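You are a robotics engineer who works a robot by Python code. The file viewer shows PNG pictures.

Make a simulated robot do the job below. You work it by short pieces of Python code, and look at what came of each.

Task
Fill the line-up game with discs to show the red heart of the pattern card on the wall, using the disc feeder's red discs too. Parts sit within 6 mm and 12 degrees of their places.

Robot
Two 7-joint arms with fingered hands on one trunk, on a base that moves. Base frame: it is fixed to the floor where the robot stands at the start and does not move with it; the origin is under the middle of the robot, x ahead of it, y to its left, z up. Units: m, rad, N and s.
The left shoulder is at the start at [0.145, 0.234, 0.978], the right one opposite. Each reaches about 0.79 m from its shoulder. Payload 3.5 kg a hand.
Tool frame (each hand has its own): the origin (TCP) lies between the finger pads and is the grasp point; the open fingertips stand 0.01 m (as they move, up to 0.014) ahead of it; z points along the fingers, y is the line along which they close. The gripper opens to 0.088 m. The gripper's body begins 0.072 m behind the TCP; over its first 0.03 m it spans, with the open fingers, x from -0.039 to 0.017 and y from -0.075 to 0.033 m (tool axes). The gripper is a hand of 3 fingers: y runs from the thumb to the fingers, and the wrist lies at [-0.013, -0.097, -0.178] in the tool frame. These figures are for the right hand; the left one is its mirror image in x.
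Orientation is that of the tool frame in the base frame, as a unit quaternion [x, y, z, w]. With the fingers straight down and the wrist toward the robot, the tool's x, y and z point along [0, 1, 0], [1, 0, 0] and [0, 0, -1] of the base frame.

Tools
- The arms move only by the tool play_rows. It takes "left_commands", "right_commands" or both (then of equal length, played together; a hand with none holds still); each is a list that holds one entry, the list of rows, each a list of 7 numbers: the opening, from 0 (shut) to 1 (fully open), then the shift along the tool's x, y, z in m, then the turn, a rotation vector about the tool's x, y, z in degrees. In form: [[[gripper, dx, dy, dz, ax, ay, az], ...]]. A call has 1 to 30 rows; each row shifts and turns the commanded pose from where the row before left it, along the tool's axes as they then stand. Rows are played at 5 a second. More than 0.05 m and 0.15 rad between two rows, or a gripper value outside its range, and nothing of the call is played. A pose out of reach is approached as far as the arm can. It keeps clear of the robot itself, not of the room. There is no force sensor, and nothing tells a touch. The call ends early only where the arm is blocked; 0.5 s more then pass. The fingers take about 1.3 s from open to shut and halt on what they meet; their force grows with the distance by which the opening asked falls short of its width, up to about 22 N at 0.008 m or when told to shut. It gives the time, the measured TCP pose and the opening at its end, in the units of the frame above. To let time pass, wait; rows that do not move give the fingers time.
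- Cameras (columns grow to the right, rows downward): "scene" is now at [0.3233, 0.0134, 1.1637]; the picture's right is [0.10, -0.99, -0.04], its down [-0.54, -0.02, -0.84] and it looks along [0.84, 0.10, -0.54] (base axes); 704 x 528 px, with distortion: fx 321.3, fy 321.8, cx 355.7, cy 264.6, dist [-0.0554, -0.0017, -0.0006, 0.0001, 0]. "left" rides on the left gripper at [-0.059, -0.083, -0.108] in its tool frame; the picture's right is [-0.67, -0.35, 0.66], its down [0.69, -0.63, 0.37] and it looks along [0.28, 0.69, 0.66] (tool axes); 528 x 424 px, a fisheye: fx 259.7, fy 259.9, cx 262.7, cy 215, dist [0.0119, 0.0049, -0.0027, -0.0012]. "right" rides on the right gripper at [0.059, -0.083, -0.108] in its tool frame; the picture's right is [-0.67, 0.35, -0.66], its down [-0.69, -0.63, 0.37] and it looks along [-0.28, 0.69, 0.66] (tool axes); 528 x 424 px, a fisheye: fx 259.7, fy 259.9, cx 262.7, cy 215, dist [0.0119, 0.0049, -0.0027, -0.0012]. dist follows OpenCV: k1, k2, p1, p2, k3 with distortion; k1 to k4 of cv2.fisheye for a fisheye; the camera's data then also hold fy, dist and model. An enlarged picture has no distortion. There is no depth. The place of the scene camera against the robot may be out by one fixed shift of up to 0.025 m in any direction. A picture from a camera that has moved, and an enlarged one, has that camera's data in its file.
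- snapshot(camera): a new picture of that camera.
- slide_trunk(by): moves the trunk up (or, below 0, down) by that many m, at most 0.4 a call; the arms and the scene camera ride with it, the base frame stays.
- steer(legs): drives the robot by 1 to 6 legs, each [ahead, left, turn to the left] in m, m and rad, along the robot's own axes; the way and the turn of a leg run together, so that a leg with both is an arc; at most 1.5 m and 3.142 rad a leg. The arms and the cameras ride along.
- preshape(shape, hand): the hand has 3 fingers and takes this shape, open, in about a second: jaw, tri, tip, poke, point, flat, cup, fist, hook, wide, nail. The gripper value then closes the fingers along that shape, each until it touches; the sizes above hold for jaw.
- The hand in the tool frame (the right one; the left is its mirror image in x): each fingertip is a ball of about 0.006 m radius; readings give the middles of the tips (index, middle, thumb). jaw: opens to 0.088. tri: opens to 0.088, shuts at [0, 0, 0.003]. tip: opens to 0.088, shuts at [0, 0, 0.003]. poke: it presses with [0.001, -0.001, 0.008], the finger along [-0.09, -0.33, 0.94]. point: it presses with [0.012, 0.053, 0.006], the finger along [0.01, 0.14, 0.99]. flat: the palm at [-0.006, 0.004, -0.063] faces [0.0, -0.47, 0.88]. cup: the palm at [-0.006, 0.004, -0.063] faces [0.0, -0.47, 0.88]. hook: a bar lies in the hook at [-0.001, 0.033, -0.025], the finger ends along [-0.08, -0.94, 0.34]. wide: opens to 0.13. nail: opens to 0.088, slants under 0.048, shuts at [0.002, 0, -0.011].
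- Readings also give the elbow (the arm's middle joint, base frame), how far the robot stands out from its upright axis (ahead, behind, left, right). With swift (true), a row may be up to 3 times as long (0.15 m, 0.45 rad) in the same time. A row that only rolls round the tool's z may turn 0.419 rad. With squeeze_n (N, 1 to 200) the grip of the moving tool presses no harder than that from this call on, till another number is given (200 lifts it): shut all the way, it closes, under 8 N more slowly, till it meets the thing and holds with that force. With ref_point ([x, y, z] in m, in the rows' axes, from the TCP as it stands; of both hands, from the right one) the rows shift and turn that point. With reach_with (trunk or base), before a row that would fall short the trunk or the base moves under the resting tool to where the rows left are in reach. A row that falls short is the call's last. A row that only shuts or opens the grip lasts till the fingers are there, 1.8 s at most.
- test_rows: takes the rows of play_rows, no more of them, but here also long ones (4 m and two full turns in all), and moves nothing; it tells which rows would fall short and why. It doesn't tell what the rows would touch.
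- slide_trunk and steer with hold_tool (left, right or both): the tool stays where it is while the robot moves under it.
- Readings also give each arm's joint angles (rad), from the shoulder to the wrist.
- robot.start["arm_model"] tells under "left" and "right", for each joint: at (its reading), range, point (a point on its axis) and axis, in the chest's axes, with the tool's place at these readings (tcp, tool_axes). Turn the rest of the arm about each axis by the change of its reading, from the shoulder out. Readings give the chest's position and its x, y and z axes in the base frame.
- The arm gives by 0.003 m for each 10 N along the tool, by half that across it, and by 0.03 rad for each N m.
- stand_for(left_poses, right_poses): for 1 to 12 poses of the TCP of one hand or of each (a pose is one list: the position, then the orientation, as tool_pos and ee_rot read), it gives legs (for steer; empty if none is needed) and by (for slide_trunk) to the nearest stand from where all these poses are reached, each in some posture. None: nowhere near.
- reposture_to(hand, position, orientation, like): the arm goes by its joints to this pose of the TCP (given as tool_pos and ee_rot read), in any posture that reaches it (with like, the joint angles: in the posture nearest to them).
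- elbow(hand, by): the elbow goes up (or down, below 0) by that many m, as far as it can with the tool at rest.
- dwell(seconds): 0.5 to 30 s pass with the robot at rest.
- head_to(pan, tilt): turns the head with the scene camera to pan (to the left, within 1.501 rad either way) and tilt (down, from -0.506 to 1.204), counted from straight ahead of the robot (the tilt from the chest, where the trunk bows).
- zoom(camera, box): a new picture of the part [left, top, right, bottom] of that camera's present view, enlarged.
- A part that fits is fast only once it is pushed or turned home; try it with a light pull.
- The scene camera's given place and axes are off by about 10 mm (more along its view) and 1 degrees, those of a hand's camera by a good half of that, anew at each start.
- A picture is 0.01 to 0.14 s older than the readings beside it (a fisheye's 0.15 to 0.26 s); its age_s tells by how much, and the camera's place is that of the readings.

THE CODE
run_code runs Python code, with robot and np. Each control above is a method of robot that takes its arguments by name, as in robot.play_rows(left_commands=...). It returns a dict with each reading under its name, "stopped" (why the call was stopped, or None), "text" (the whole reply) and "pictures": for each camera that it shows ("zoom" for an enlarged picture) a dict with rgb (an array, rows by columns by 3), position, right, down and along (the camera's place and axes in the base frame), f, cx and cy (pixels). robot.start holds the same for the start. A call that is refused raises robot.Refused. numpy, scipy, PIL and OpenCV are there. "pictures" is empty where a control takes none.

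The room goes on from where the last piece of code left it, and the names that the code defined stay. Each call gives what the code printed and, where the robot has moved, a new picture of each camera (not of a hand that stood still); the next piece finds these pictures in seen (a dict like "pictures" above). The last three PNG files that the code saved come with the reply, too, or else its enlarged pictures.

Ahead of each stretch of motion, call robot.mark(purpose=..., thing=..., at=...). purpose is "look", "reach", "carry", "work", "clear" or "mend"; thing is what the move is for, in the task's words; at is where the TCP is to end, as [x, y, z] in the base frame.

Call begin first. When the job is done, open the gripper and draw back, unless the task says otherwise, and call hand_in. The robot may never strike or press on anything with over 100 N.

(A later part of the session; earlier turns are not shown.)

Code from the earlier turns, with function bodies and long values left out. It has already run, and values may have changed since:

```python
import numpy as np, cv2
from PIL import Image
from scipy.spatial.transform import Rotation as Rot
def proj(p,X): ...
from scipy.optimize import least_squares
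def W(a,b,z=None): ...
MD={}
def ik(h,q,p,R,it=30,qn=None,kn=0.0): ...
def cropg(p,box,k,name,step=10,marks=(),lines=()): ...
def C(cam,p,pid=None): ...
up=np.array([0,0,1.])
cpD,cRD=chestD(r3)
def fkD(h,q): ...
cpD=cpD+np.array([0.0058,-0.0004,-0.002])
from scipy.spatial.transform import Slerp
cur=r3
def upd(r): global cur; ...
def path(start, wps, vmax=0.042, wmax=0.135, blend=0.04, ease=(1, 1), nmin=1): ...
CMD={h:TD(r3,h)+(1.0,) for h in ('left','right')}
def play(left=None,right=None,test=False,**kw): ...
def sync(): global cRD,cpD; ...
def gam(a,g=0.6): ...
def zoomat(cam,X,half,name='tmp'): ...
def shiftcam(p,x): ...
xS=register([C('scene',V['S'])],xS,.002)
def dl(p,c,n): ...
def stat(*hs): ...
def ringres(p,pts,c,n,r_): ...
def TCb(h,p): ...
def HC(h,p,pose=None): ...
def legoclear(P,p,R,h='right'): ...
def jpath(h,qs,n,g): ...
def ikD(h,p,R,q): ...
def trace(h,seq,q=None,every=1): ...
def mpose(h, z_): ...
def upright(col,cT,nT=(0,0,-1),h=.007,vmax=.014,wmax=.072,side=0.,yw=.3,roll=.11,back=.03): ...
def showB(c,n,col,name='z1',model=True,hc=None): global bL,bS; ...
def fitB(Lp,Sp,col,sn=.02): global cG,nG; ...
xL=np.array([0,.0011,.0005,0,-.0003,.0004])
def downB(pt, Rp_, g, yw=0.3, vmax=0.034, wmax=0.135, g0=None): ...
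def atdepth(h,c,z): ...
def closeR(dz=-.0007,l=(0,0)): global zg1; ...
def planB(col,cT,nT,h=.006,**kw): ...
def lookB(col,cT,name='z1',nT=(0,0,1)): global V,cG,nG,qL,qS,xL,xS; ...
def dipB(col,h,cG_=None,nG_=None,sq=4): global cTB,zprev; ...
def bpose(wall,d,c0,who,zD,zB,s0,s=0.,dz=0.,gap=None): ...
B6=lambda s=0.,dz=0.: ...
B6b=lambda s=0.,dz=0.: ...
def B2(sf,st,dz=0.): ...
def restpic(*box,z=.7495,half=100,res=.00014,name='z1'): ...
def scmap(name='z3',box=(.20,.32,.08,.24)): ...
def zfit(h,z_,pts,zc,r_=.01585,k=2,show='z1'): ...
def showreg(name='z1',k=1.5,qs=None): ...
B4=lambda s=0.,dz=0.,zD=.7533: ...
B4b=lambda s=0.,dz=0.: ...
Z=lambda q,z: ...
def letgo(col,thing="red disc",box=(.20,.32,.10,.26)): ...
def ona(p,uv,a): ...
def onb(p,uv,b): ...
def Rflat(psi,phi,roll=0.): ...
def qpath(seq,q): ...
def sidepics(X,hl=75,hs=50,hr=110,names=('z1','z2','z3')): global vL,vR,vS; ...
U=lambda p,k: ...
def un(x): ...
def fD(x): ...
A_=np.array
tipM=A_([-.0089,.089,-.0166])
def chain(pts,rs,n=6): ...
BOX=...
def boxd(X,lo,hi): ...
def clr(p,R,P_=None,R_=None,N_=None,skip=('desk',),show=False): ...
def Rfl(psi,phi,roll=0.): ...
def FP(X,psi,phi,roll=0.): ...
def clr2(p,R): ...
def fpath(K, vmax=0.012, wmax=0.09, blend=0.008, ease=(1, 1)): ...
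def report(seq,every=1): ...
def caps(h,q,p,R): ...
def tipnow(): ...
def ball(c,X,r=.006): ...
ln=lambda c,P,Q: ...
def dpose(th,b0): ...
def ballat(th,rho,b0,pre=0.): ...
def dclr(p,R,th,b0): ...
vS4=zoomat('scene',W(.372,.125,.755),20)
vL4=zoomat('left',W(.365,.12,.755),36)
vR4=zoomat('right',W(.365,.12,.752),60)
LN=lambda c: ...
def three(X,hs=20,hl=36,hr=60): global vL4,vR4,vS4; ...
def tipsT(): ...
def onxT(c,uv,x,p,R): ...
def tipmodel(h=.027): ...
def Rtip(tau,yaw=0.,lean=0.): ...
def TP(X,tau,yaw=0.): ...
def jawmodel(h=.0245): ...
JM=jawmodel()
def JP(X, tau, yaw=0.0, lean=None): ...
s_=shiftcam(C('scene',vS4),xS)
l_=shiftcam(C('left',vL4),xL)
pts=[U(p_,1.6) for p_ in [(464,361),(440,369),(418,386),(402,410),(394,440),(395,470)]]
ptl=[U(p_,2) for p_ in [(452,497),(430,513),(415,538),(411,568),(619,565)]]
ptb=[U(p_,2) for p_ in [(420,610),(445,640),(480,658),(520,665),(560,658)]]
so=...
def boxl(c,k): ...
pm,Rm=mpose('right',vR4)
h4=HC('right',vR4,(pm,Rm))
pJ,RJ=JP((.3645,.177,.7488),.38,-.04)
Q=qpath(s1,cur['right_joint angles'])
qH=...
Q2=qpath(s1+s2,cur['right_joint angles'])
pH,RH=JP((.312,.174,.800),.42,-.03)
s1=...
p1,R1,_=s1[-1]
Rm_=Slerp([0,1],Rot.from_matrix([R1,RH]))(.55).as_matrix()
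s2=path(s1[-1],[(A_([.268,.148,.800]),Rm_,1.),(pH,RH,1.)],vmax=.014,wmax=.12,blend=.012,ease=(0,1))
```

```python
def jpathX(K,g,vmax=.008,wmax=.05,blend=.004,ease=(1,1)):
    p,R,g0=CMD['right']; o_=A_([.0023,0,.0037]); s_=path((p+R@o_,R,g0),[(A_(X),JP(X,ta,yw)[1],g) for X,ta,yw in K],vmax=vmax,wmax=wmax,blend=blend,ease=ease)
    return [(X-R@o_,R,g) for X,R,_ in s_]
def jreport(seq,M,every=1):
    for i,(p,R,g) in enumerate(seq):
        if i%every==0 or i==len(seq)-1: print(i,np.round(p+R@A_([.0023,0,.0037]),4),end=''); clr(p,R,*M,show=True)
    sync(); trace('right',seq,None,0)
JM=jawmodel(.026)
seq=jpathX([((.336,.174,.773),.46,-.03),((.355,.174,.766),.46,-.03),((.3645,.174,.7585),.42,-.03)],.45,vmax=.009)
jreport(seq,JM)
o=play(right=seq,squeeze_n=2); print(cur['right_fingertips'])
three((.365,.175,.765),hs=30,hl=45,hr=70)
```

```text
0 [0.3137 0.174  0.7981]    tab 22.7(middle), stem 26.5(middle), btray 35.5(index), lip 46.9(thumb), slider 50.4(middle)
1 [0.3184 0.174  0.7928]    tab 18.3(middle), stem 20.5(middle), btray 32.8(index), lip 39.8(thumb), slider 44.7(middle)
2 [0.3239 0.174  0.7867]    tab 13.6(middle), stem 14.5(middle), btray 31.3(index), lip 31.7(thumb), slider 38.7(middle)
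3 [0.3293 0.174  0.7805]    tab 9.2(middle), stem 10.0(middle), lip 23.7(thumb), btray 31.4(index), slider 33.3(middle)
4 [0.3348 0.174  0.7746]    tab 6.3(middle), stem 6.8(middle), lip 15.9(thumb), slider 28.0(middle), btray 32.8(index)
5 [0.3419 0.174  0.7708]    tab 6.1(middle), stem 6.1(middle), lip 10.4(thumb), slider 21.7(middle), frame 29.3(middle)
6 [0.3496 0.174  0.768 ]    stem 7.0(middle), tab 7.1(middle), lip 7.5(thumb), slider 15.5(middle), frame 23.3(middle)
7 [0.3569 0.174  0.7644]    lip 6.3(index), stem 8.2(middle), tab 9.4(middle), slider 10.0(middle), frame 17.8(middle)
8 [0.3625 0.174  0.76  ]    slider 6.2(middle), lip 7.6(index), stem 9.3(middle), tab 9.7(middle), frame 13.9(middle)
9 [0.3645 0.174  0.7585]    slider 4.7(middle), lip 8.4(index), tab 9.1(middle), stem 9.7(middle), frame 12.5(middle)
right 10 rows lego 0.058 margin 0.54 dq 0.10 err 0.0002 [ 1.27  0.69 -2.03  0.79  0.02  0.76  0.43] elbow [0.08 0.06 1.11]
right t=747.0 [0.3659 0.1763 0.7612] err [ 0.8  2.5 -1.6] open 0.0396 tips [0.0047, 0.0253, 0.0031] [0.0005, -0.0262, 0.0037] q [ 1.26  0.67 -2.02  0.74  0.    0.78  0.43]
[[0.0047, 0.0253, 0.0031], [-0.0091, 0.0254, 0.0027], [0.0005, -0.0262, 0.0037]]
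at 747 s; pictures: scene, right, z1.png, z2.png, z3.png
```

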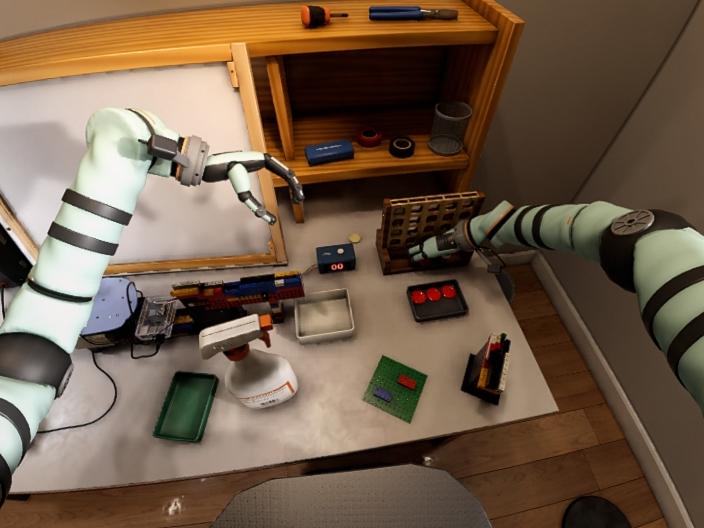

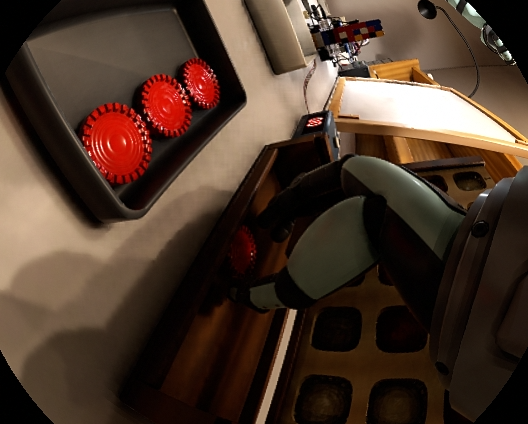

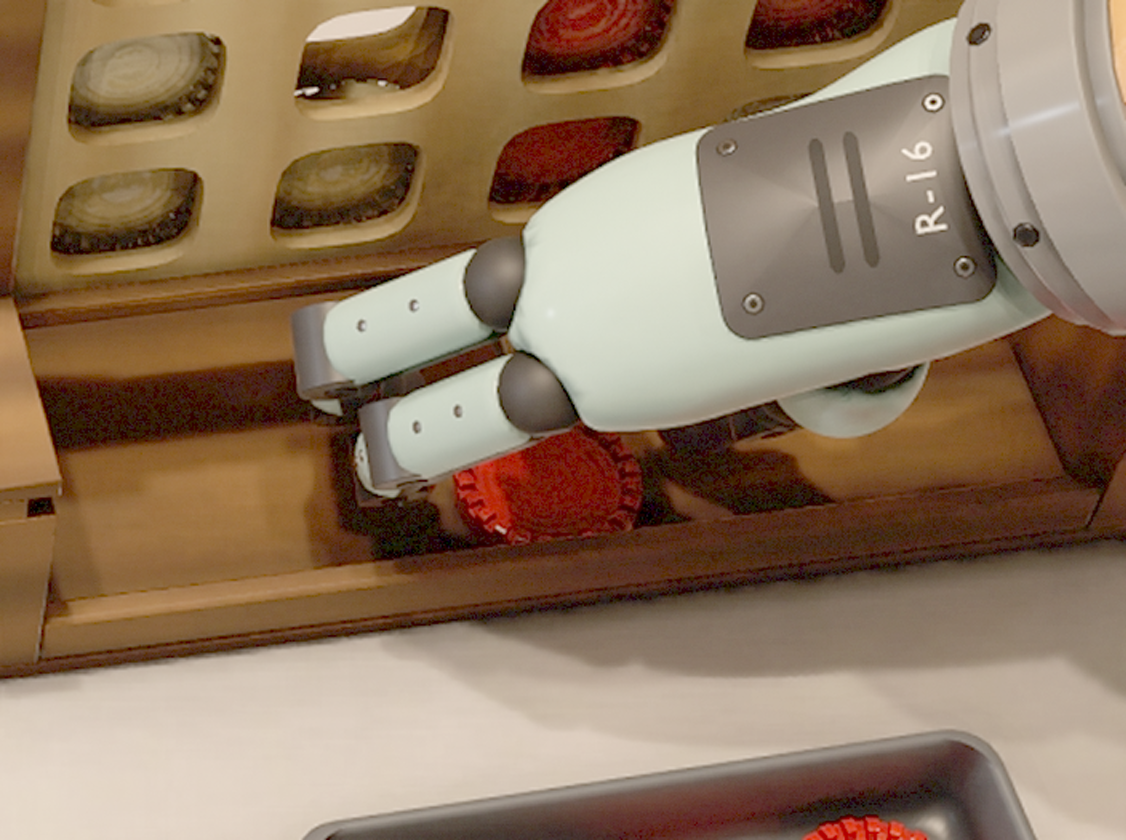

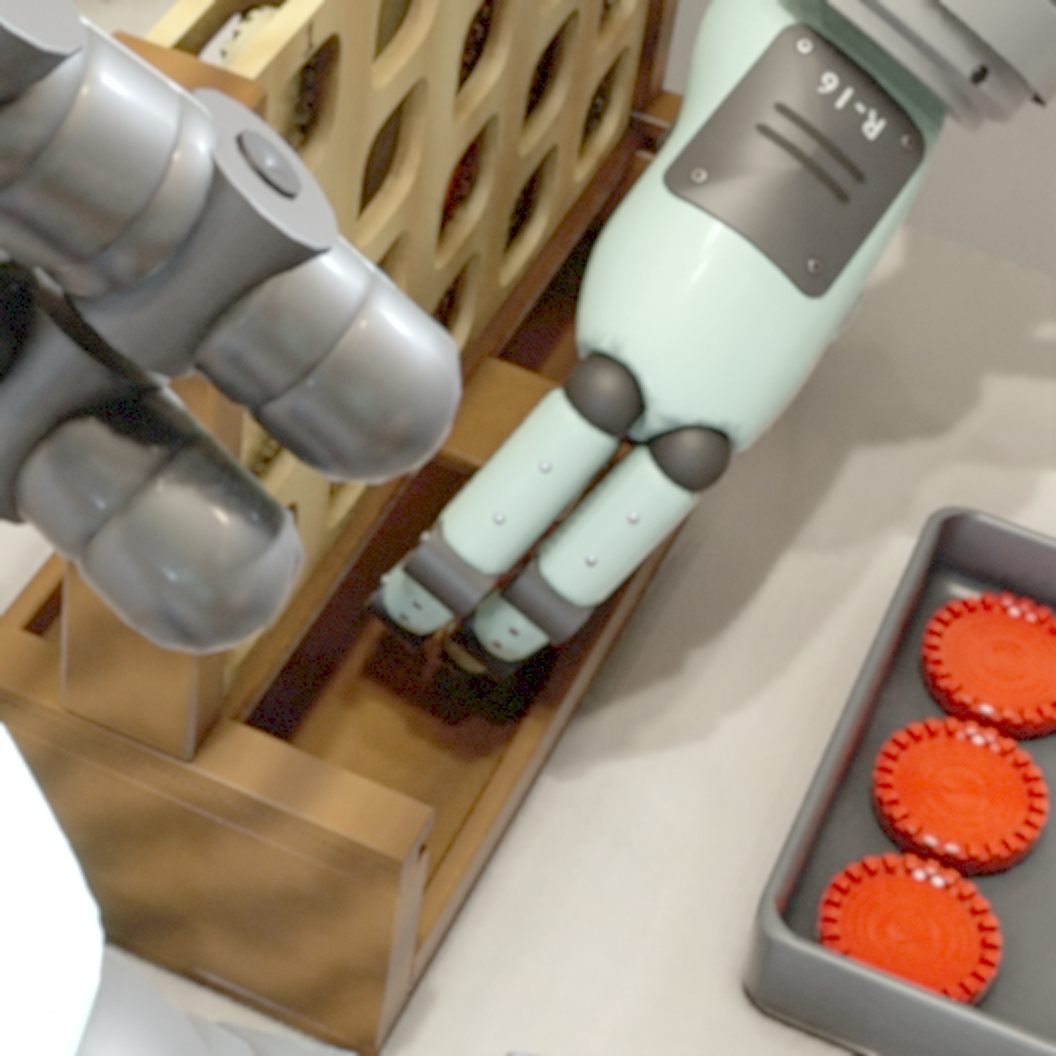

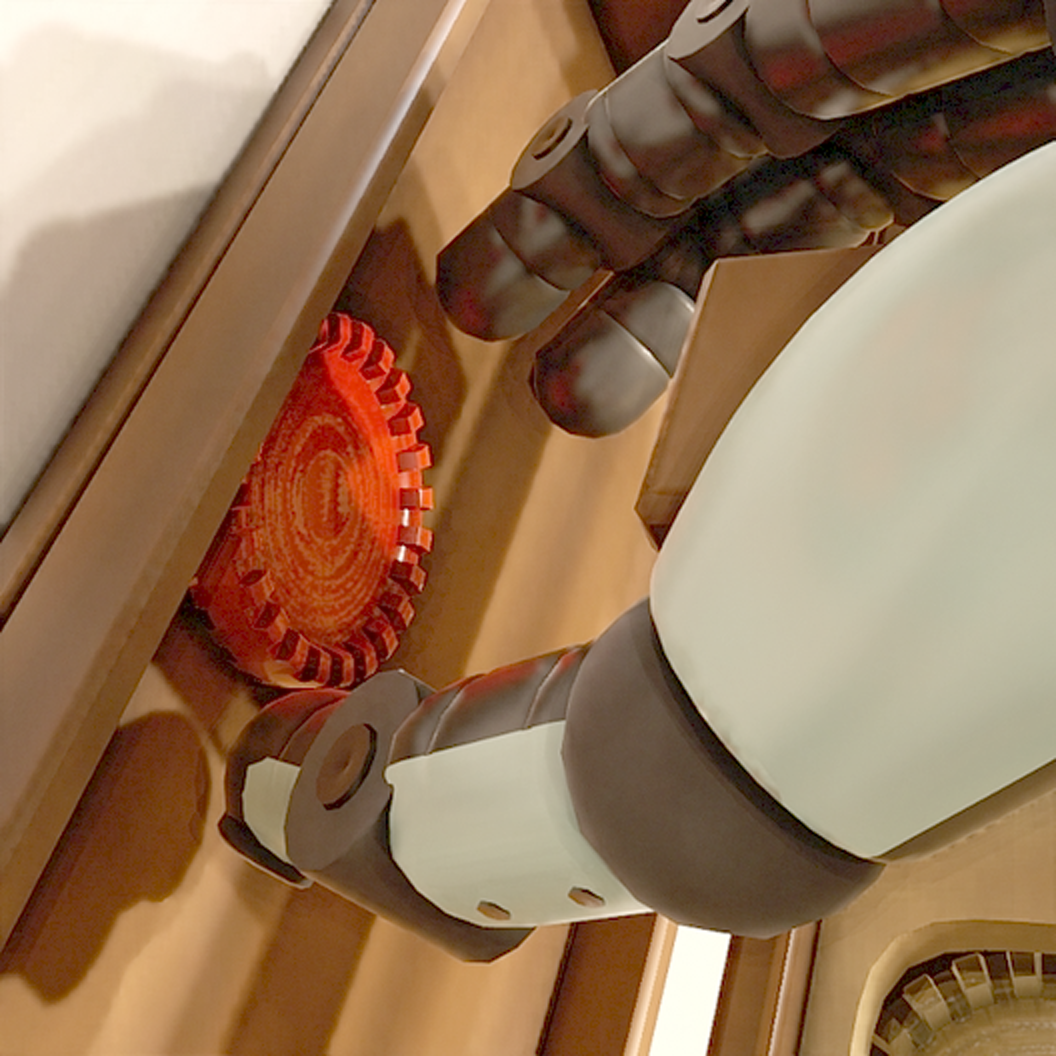

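```python
pm,Rm=mpose('right',vR4); h4=HC('right',vR4,(pm,Rm)); q_=TCb('right',vR4)
ptr=[U(p_,2) for p_ in [(335,313),(360,322),(383,341),(403,371),(420,408),(431,452),(434,497),(432,542),(426,580),(414,615),(399,645),(375,670),(348,682),(320,678),(292,665),(268,645),(250,612),(238,575)]]
nT=Rm.T@up
so=least_squares(lambda x:ringres(q_,ptr,x,nT,.0158),[0,0,.012],x_scale=1e-3,loss='soft_l1'); print('free',np.round(pm+Rm@so.x,4),np.round(so.fun,1))
so2=least_squares(lambda x:ringres(q_,ptr,Rm.T@(A_([x[0],x[1],.7485])-pm),nT,.0158),[.365,.175],x_scale=1e-3,loss='soft_l1'); print('fixed',np.round(so2.x,4),np.round(so2.fun,1))
t=A_(cur['right_fingertips']); tw=pm+t@Rm.T; print(np.round(tw,4),'mid',np.round((tw[0]+tw[2])/2,4))
def ballT(c,X,r=.006):
    v=X-c['position']; v/=np.linalg.norm(v); e1=np.cross(v,[0,0,1.]); e1/=np.linalg.norm(e1); e2=np.cross(v,e1)
    return [proj(c,X+r*(np.cos(a)*e1+np.sin(a)*e2)) for a in np.linspace(0,6.283,40)]
Image.fromarray(cropg(dict(rgb=gam(vR4['rgb'],.45)),(50,80,400,480),3,None,lines=dl(q_,so.x-nT*.003,nT)+[ballT(q_,x) for x in t]+boxl(h4,'tab')+LN(h4))).save('z1.png')
s_=shiftcam(C('scene',vS4),xS); l_=shiftcam(C('left',vL4),xL)
Image.fromarray(cropg(dict(rgb=gam(vS4['rgb'],.4)),(160,150,560,400),3,None,lines=dl(s_,W(.3655,.1733,.7452),up)+[ball(s_,x) for x in tw])).save('z2.png')
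Image.fromarray(cropg(dict(rgb=gam(vL4['rgb'],.4)),(130,180,380,400),4,None,lines=dl(l_,W(.3655,.1733,.7452),up)+[ball(l_,x) for x in tw])).save('z3.png')
```

```text
free [0.3633 0.1748 0.7496] [ 0.1  0.9  0.7  0.5 -0.6 -1.3 -0.9 -0.9 -1.1 -0.5 -0.4  0.8  2.   3.1  0.6 -2.8 -3.6 -4. ]
fixed [0.3647 0.1761] [-1.2 -0.   0.1  0.2 -0.8 -1.3 -1.  -1.  -1.2 -0.7 -0.8  0.2  0.9  1.7 -0.9 -4.3 -5.1 -5.5]
[[0.3641 0.2013 0.7566]
 [0.3766 0.2008 0.7626]
 [0.3668 0.1497 0.7551]] mid [0.3655 0.1755 0.7559]
at 747 s; pictures: z1.png, z2.png, z3.png
```

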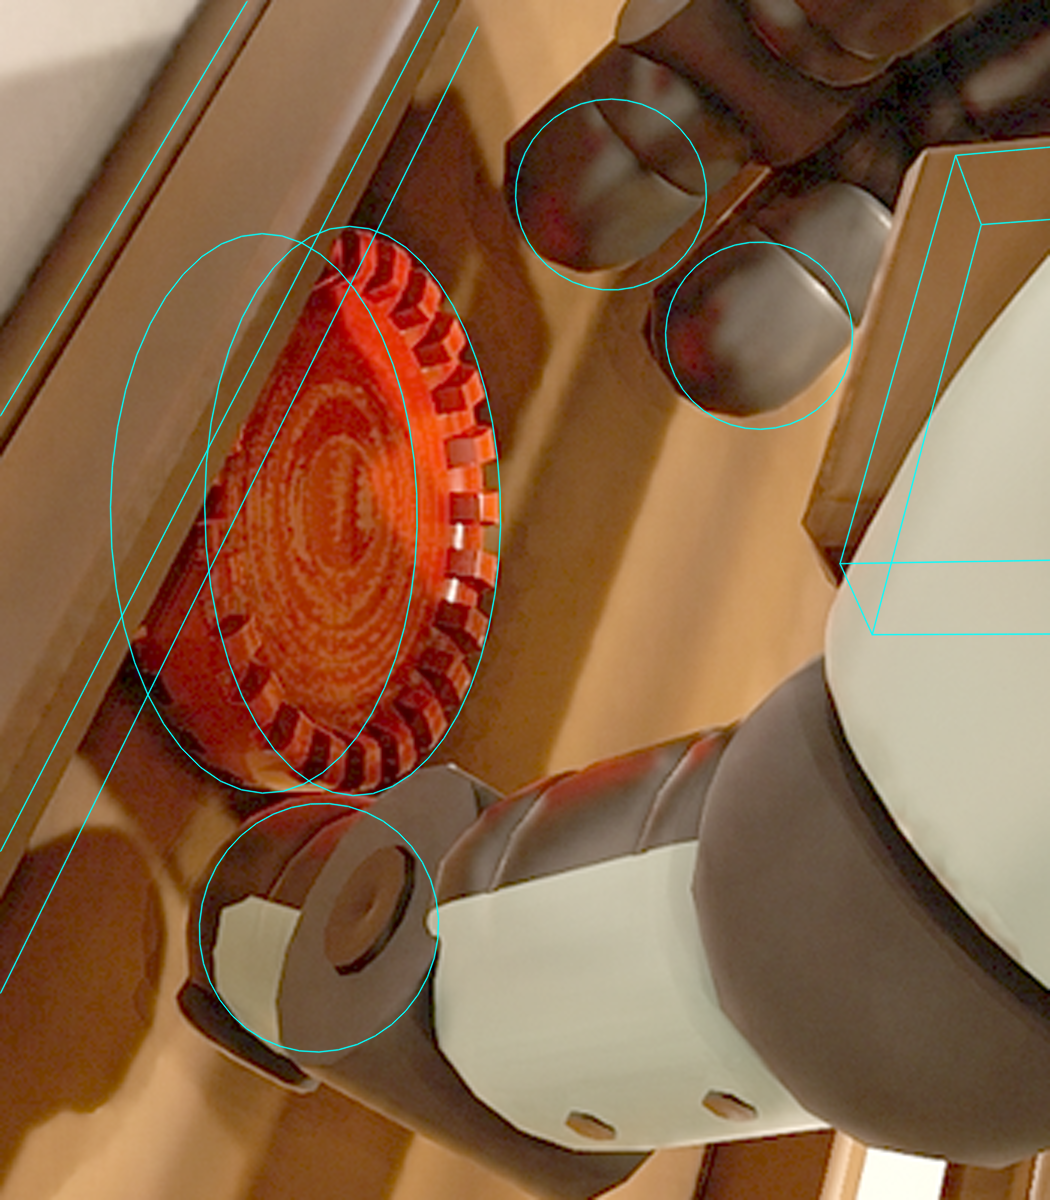

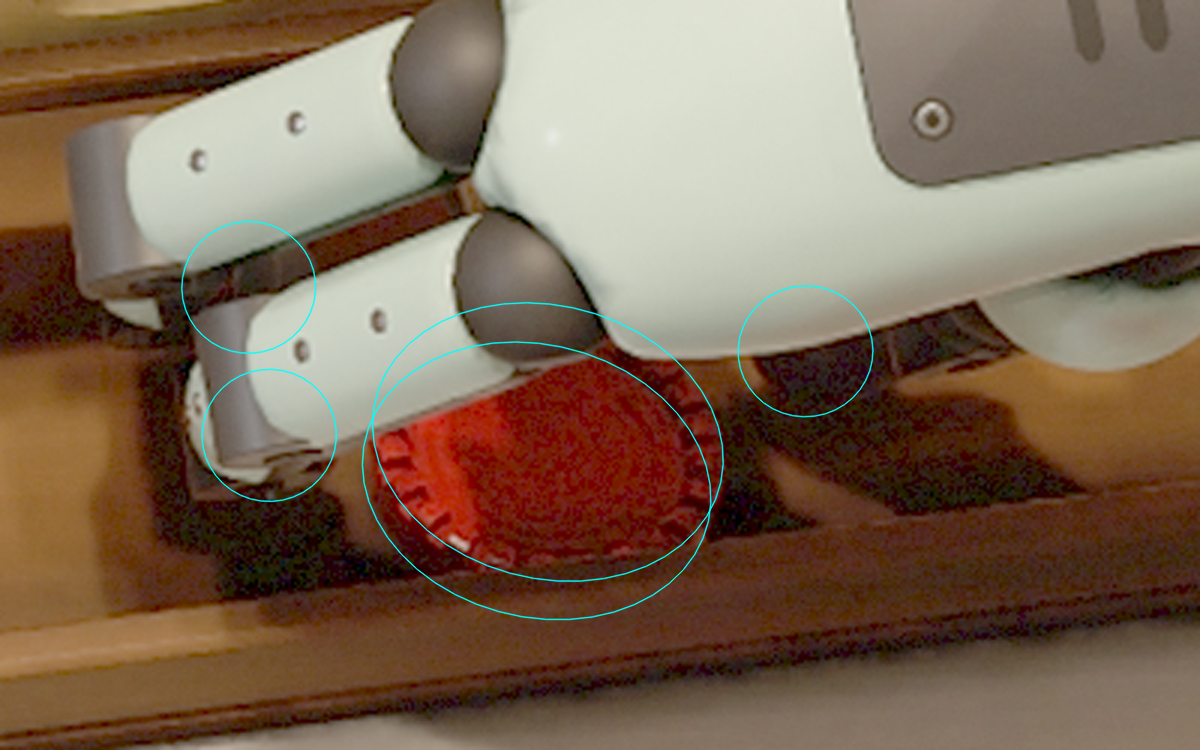

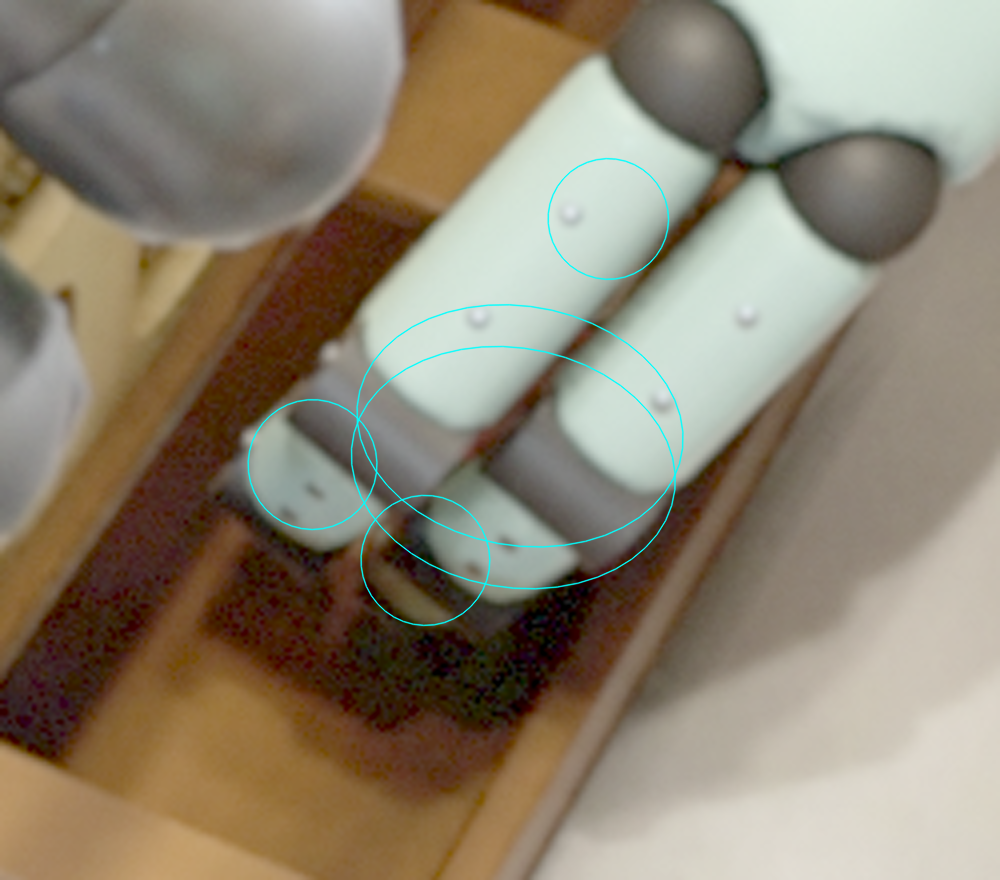

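```python
oJ=A_([.0023,0,.0037])
def jnow():
    z_=zoomat('right',W(.365,.175,.755),70); pm,Rm=mpose('right',z_); t=A_(cur['right_fingertips']); tw=pm+t@Rm.T
    print('tips',np.round(tw,4).tolist(),'mid',np.round((tw[0]+tw[2])/2,4),'tool',t.tolist()); clr(pm,Rm,*jawmodel((t[0,1]-t[2,1])/2),show=True)
    Image.fromarray(cv2.resize(gam(z_['rgb'],.45),None,fx=2,fy=2,interpolation=cv2.INTER_CUBIC)).save('z1.png'); return z_,pm,Rm
pJ,RJ=JP((.3641,.174,.7520),.43,-.03,lean=.028)
seq=path(CMD['right'],[(pJ,RJ,.45)],vmax=.003,wmax=.012); print(len(seq))
o=play(right=seq); zj,pm,Rm=jnow()
```

```text
4
right t=747.9 [0.3654 0.1749 0.7576] err [0.8 1.  1.3] open 0.04 tips [0.0047, 0.0253, 0.0031] [0.0005, -0.0262, 0.0037] q [ 1.25  0.67 -2.02  0.76  0.    0.75  0.43]
tips [[0.3639, 0.1996, 0.7525], [0.3763, 0.1992, 0.7585], [0.3666, 0.148, 0.752]] mid [0.3653 0.1738 0.7522] tool [[0.0047, 0.0253, 0.0031], [-0.0091, 0.0254, 0.0027], [0.0005, -0.0262, 0.0037]]
    lip 5.6(index), slider 6.5(middle), tab 8.4(middle), stem 10.7(index), frame 14.3(middle)
at 749 s; pictures: scene, right, z1.png
```

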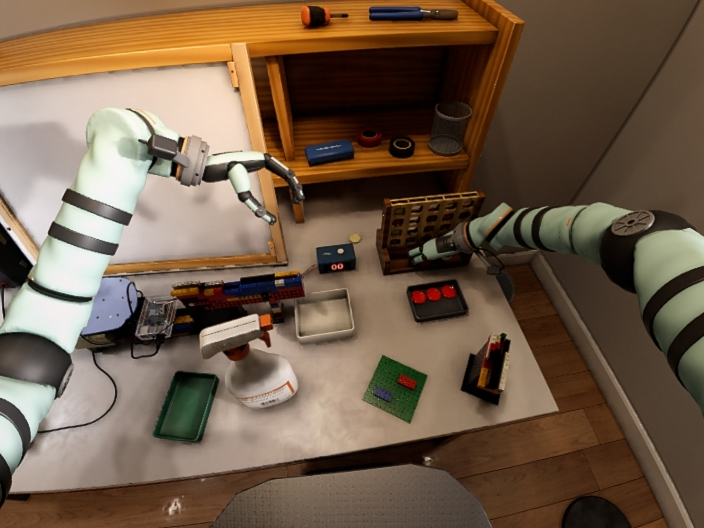

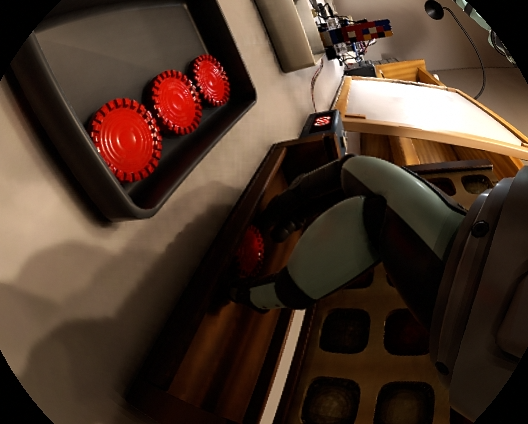

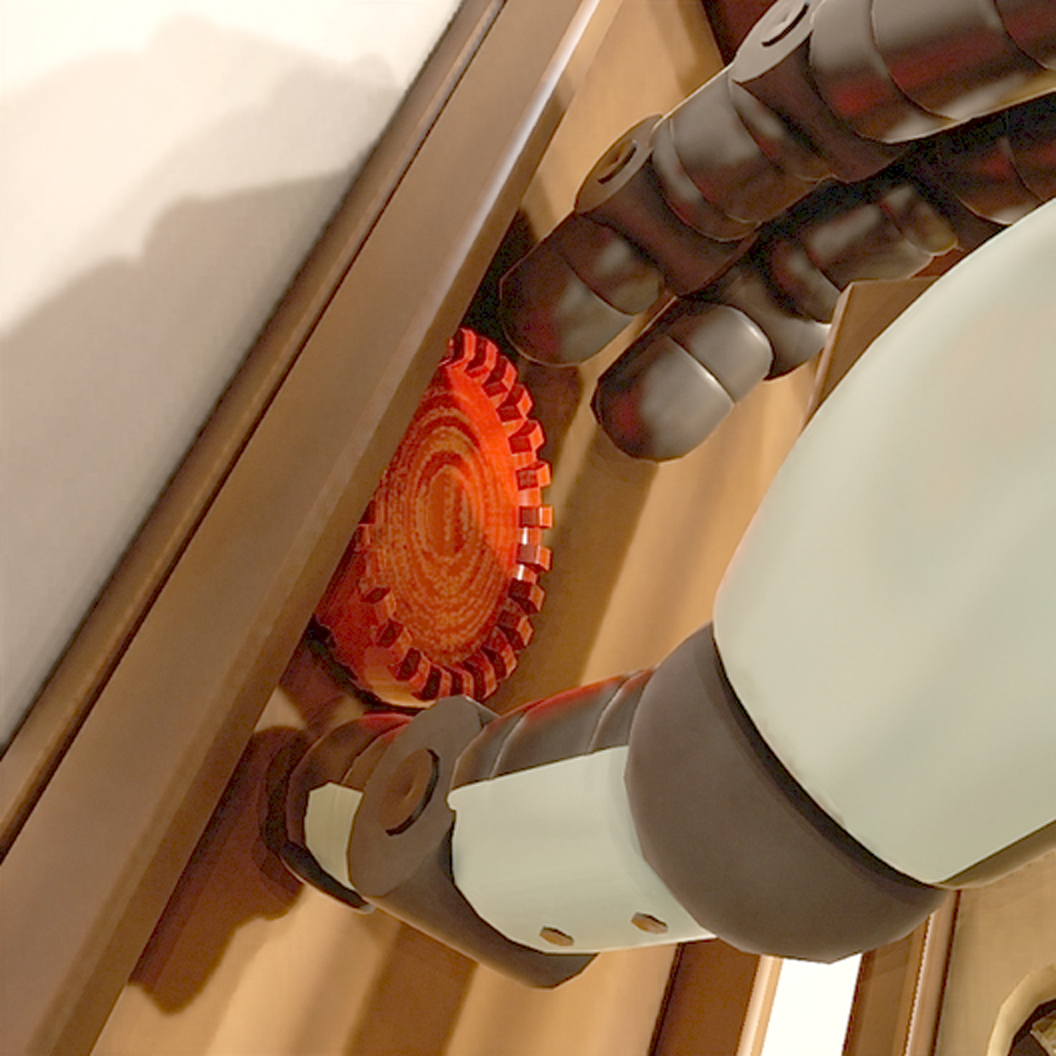

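```python
p,R,g=CMD['right']; d=A_([-.0003,.0012,-.0042])
o=play(right=[(p+d*.35,R,g),(p+d*.8,R,g),(p+d,R,g)]); zj,pm,Rm=jnow()
import shutil; shutil.copy('z1.png','z2.png')
p,R,g=CMD['right']
o=play(right=[(p,R,.30),(p,R,.30),(p+up*.0003,R,.30)],squeeze_n=2); zj,pm,Rm=jnow()
```

```text
right t=752.3 [0.363  0.1754 0.7555] err [-1.4  0.4  3.4] open 0.0398 tips [0.0044, 0.0248, 0.0036] [0.0, -0.0276, 0.0026] q [ 1.25  0.66 -2.02  0.74  0.    0.76  0.43]
tips [[0.3624, 0.2, 0.7507], [0.3743, 0.2001, 0.7572], [0.3646, 0.1475, 0.7517]] mid [0.3635 0.1737 0.7512] tool [[0.0044, 0.0248, 0.0036], [-0.0091, 0.0254, 0.0027], [0.0, -0.0276, 0.0026]]
    lip 3.2(index), slider 8.9(middle), tab 8.9(middle), stem 12.0(thumb), desk 13.0(thumb)
right t=754.4 [0.3626 0.1771 0.7552] err [-1.8  2.   2.8] open 0.031 tips [0.0042, 0.023, 0.0031] [-0.0019, -0.0224, 0.0023] q [ 1.25  0.66 -2.02  0.75  0.    0.75  0.43]
tips [[0.3623, 0.2, 0.7517], [0.3741, 0.1975, 0.7566], [0.3664, 0.1544, 0.7534]] mid [0.3643 0.1772 0.7526] tool [[0.0042, 0.023, 0.0031], [-0.0087, 0.021, 0.0036], [-0.0019, -0.0224, 0.0023]]
    lip 3.3(index), tab 8.1(thumb), stem 8.3(thumb), slider 8.8(middle), desk 13.6(thumb)
at 754 s; pictures: scene, right, z2.png, z1.png
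```

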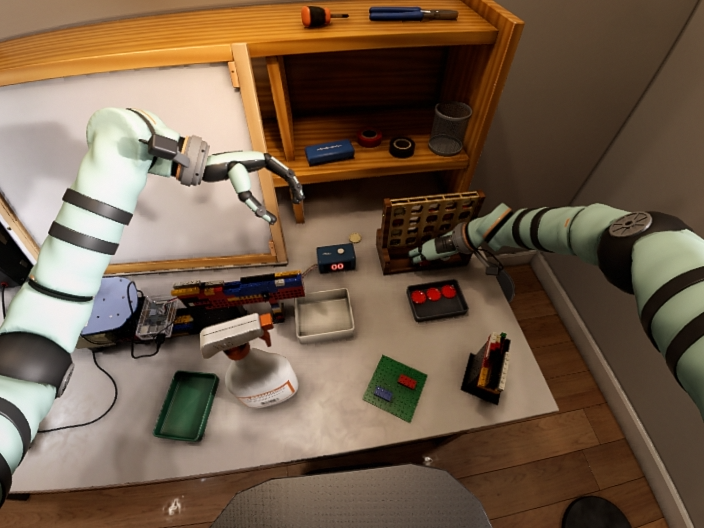

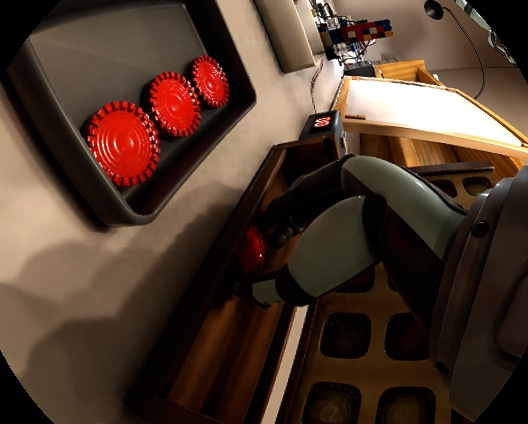

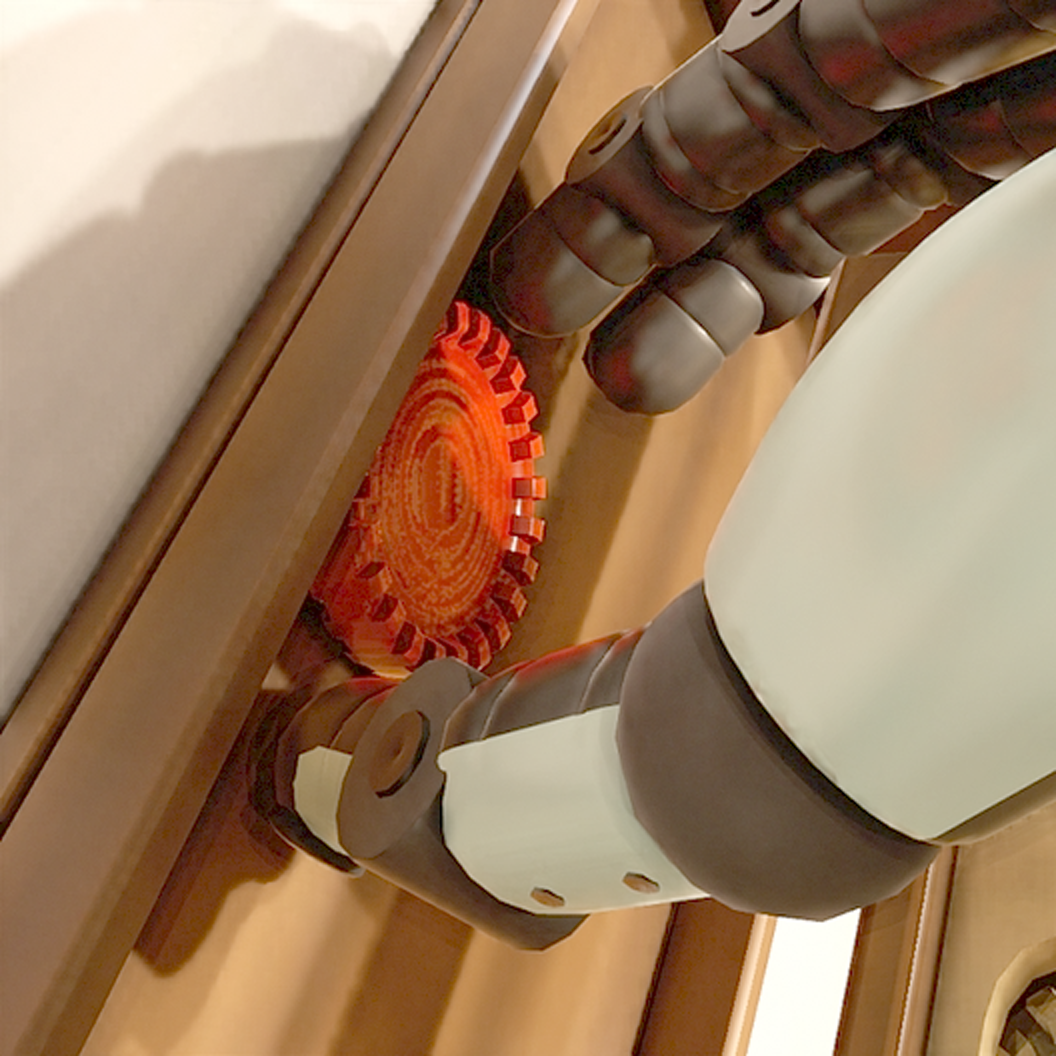

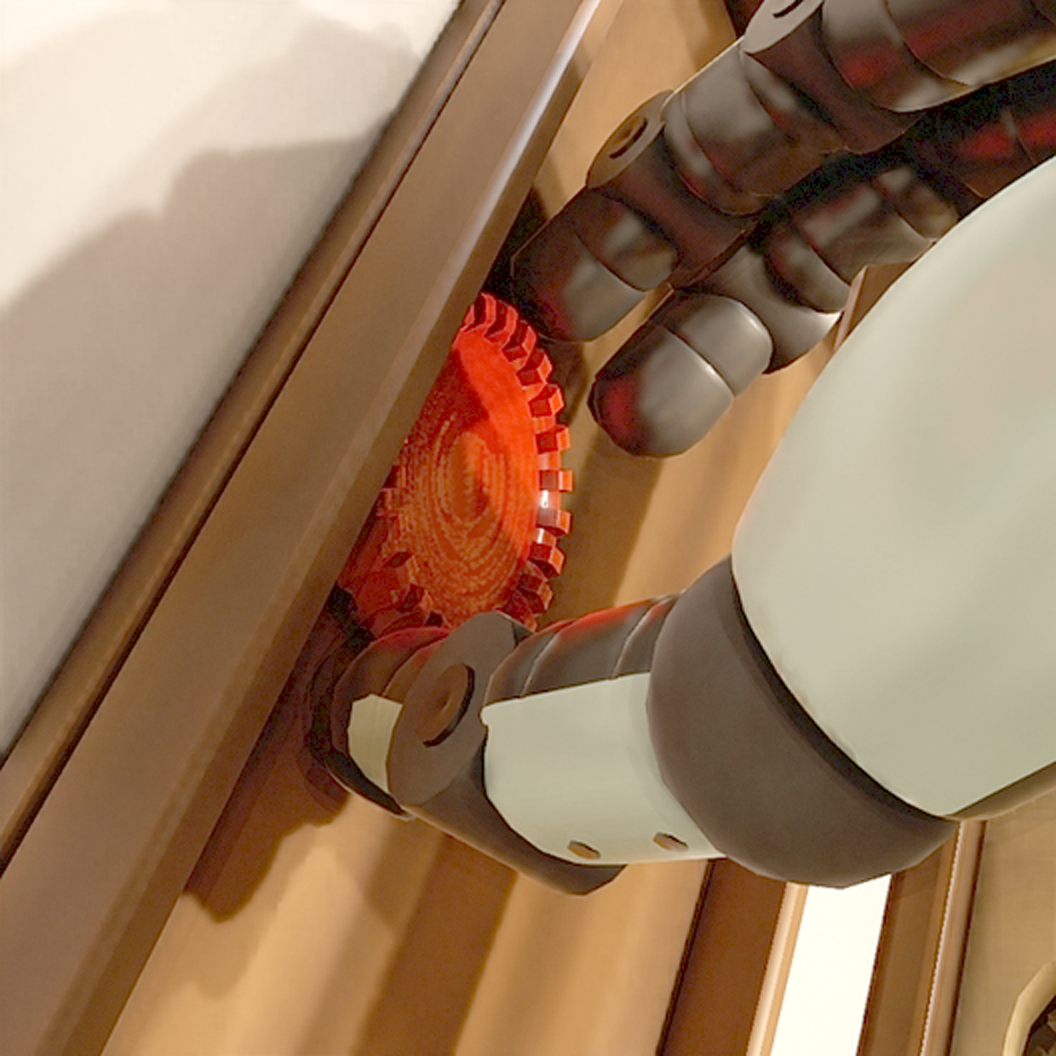

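```python
def jfit(z_,pm,Rm,pts,k=2,free_n=False,name='z1'):
    q_=TCb('right',z_); P=[U(p_,k) for p_ in pts]; n0=Rm.T@up
    def un(x): n=n0+(Rm.T@A_([x[3],x[4],0]) if free_n else 0); return x[:3],n/np.linalg.norm(n)
    so=least_squares(lambda x:np.r_[ringres(q_,P,*un(x),.0158),x[3]*3,x[4]*3],[0,0,.005,0,0],x_scale=[1e-3]*3+[.05]*2,loss='soft_l1'); c,n=un(so.x)
    t=A_(cur['right_fingertips']); h=(t-c)@n; r=np.linalg.norm(t-c-h[:,None]*n,axis=1)
    print('top centre tool',np.round(c*1e3,1),'desk',np.round(pm+Rm@c,4),'n',np.round(Rm@n,3),'rms %.2f'%np.sqrt((so.fun**2).mean()),'ball heights',np.round(h*1e3,1),'radii',np.round(r*1e3,1))
    Image.fromarray(cropg(dict(rgb=gam(z_['rgb'],.45)),(100,60,430,450),3,None,lines=dl(q_,c-n*.003,n)+[ballT(q_,x) for x in t])).save(name+'.png'); return c,n
cJ,nJ=jfit(zj,pm,Rm,[(485,293),(507,303),(530,327),(548,358),(562,392),(570,435),(573,478),(571,522),(562,562),(551,598),(540,622),(420,612),(402,590),(389,555),(381,500)])
vS4=zoomat('scene',W(.365,.175,.755),16); Image.fromarray(cv2.resize(gam(vS4['rgb'],.35),None,fx=1.6,fy=1.6,interpolation=cv2.INTER_CUBIC)).save('z2.png'); tipsT()
```

```text
top centre tool [ 3.9 -1.2  3.2] desk [0.362  0.1758 0.7509] n [-0.  0.  1.] rms 1.37 ball heights [0.9 5.7 2.5] radii [24.2 24.9 21.8]
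[[0.3627, 0.1979, 0.748], [0.374, 0.1947, 0.753], [0.3662, 0.1533, 0.749]] tool [[0.0042, 0.0226, 0.0036], [-0.0082, 0.0199, 0.0037], [-0.0011, -0.0218, 0.0036]]
at 754 s; pictures: scene, z1.png, z2.png
```

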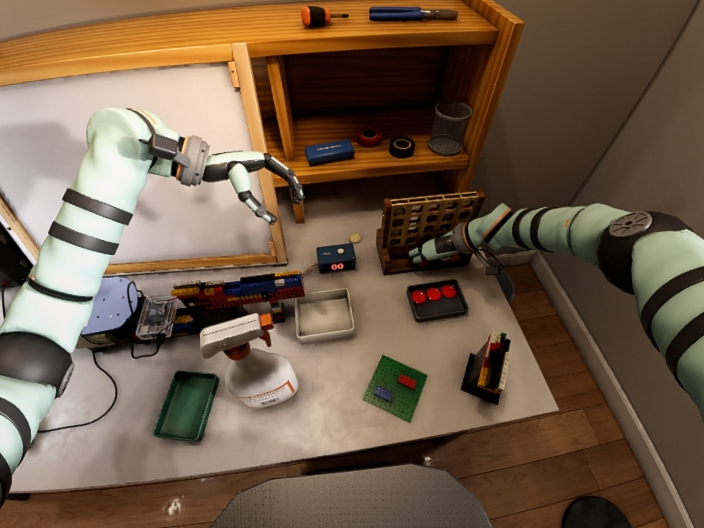

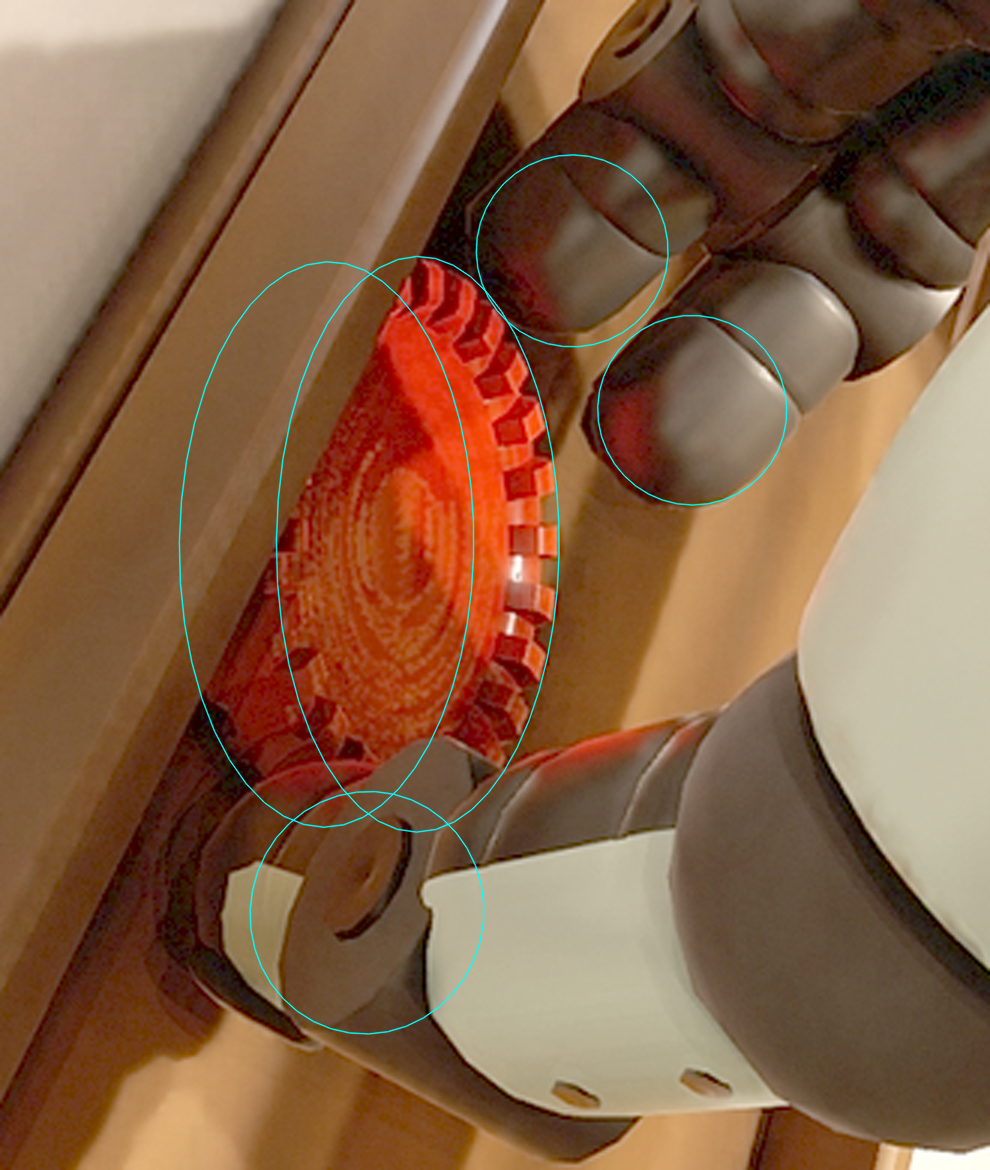

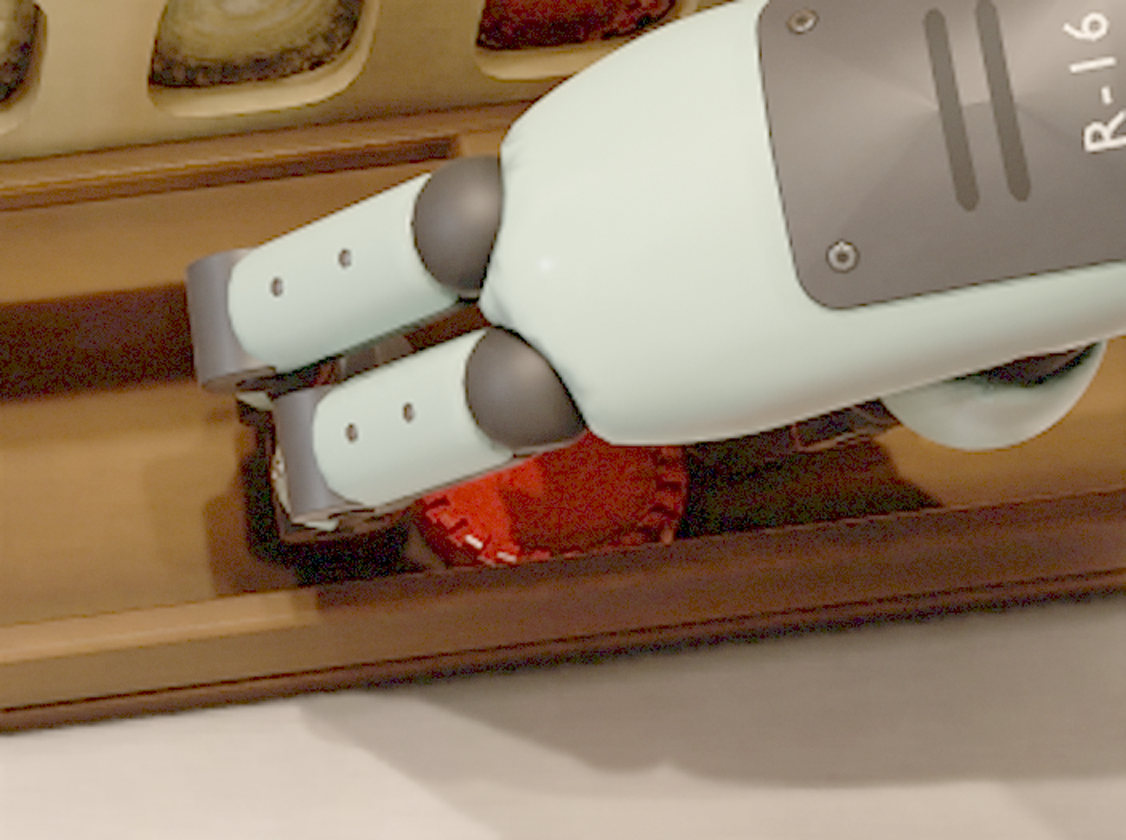

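```python
p,R,g=CMD['right']
o=play(right=[(p+up*.0010+A_([.0004,0,0]),R,.30),(p+up*.0021+A_([.0007,0,0]),R,.30),(p+up*.0021+A_([.0007,0,0]),R,.30)],squeeze_n=2); zj,pm,Rm=jnow(); tipsT()
JM2=jawmodel(.0205)
for X,ta in (((.3645,.1755,.7555),.43),((.3645,.1755,.760),.44),((.3645,.1755,.765),.45),((.362,.1755,.767),.45),((.355,.1755,.767),.45),((.345,.1755,.767),.45),((.335,.1755,.767),.45),((.325,.1755,.767),.45)):
    print(X,ta,end=''); clr(*JP(X,ta,-.03,.028),*JM2,show=True)
```

```text
right t=755.4 [0.363  0.1772 0.7557] err [-2.   2.2  1.2] open 0.0266 tips [0.0041, 0.0229, 0.0027] [0.0001, -0.0194, 0.0036] q [ 1.25  0.66 -2.02  0.75  0.    0.76  0.43]
tips [[0.362, 0.2003, 0.7522], [0.3739, 0.1951, 0.7567], [0.3651, 0.1579, 0.7515]] mid [0.3635 0.1791 0.7519] tool [[0.0041, 0.0229, 0.0027], [-0.0088, 0.0182, 0.0034], [0.0001, -0.0194, 0.0036]]
    lip 3.2(index), tab 6.9(thumb), stem 7.1(thumb), slider 8.9(middle), desk 13.6(thumb)
[[0.3635, 0.1973, 0.749], [0.3752, 0.1913, 0.755], [0.366, 0.1547, 0.75]] tool [[0.0046, 0.022, 0.0047], [-0.0088, 0.0165, 0.004], [0.0002, -0.0204, 0.0042]]
(0.3645, 0.1755, 0.7555) 0.43    lip 6.2(index), slider 6.4(middle), tab 7.5(thumb), stem 7.5(thumb), frame 14.3(middle)
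(0.3645, 0.1755, 0.76) 0.44    slider 4.9(middle), stem 7.2(middle), tab 7.2(thumb), lip 8.6(index), frame 12.8(middle)
(0.3645, 0.1755, 0.765) 0.45    slider 3.2(middle), stem 5.6(middle), tab 6.9(thumb), frame 11.0(middle), lip 11.3(index)
(0.362, 0.1755, 0.767) 0.45    stem 4.8(middle), slider 4.8(middle), tab 6.1(thumb), lip 10.8(index), frame 12.5(middle)
(0.355, 0.1755, 0.767) 0.45    stem 4.8(middle), tab 5.8(middle), lip 7.0(index), slider 11.3(middle), frame 19.0(middle)
(0.345, 0.1755, 0.767) 0.45    tab 4.8(middle), stem 4.8(middle), lip 6.2(index), slider 20.5(middle), frame 28.3(middle)
(0.335, 0.1755, 0.767) 0.45    tab 7.7(middle), stem 8.3(middle), lip 9.7(thumb), btray 28.2(index), desk 29.6(thumb)
(0.325, 0.1755, 0.767) 0.45    lip 14.2(middle), tab 14.8(middle), stem 15.6(middle), btray 19.9(index), desk 29.6(thumb)
at 757 s; pictures: scene, right, z1.png
```

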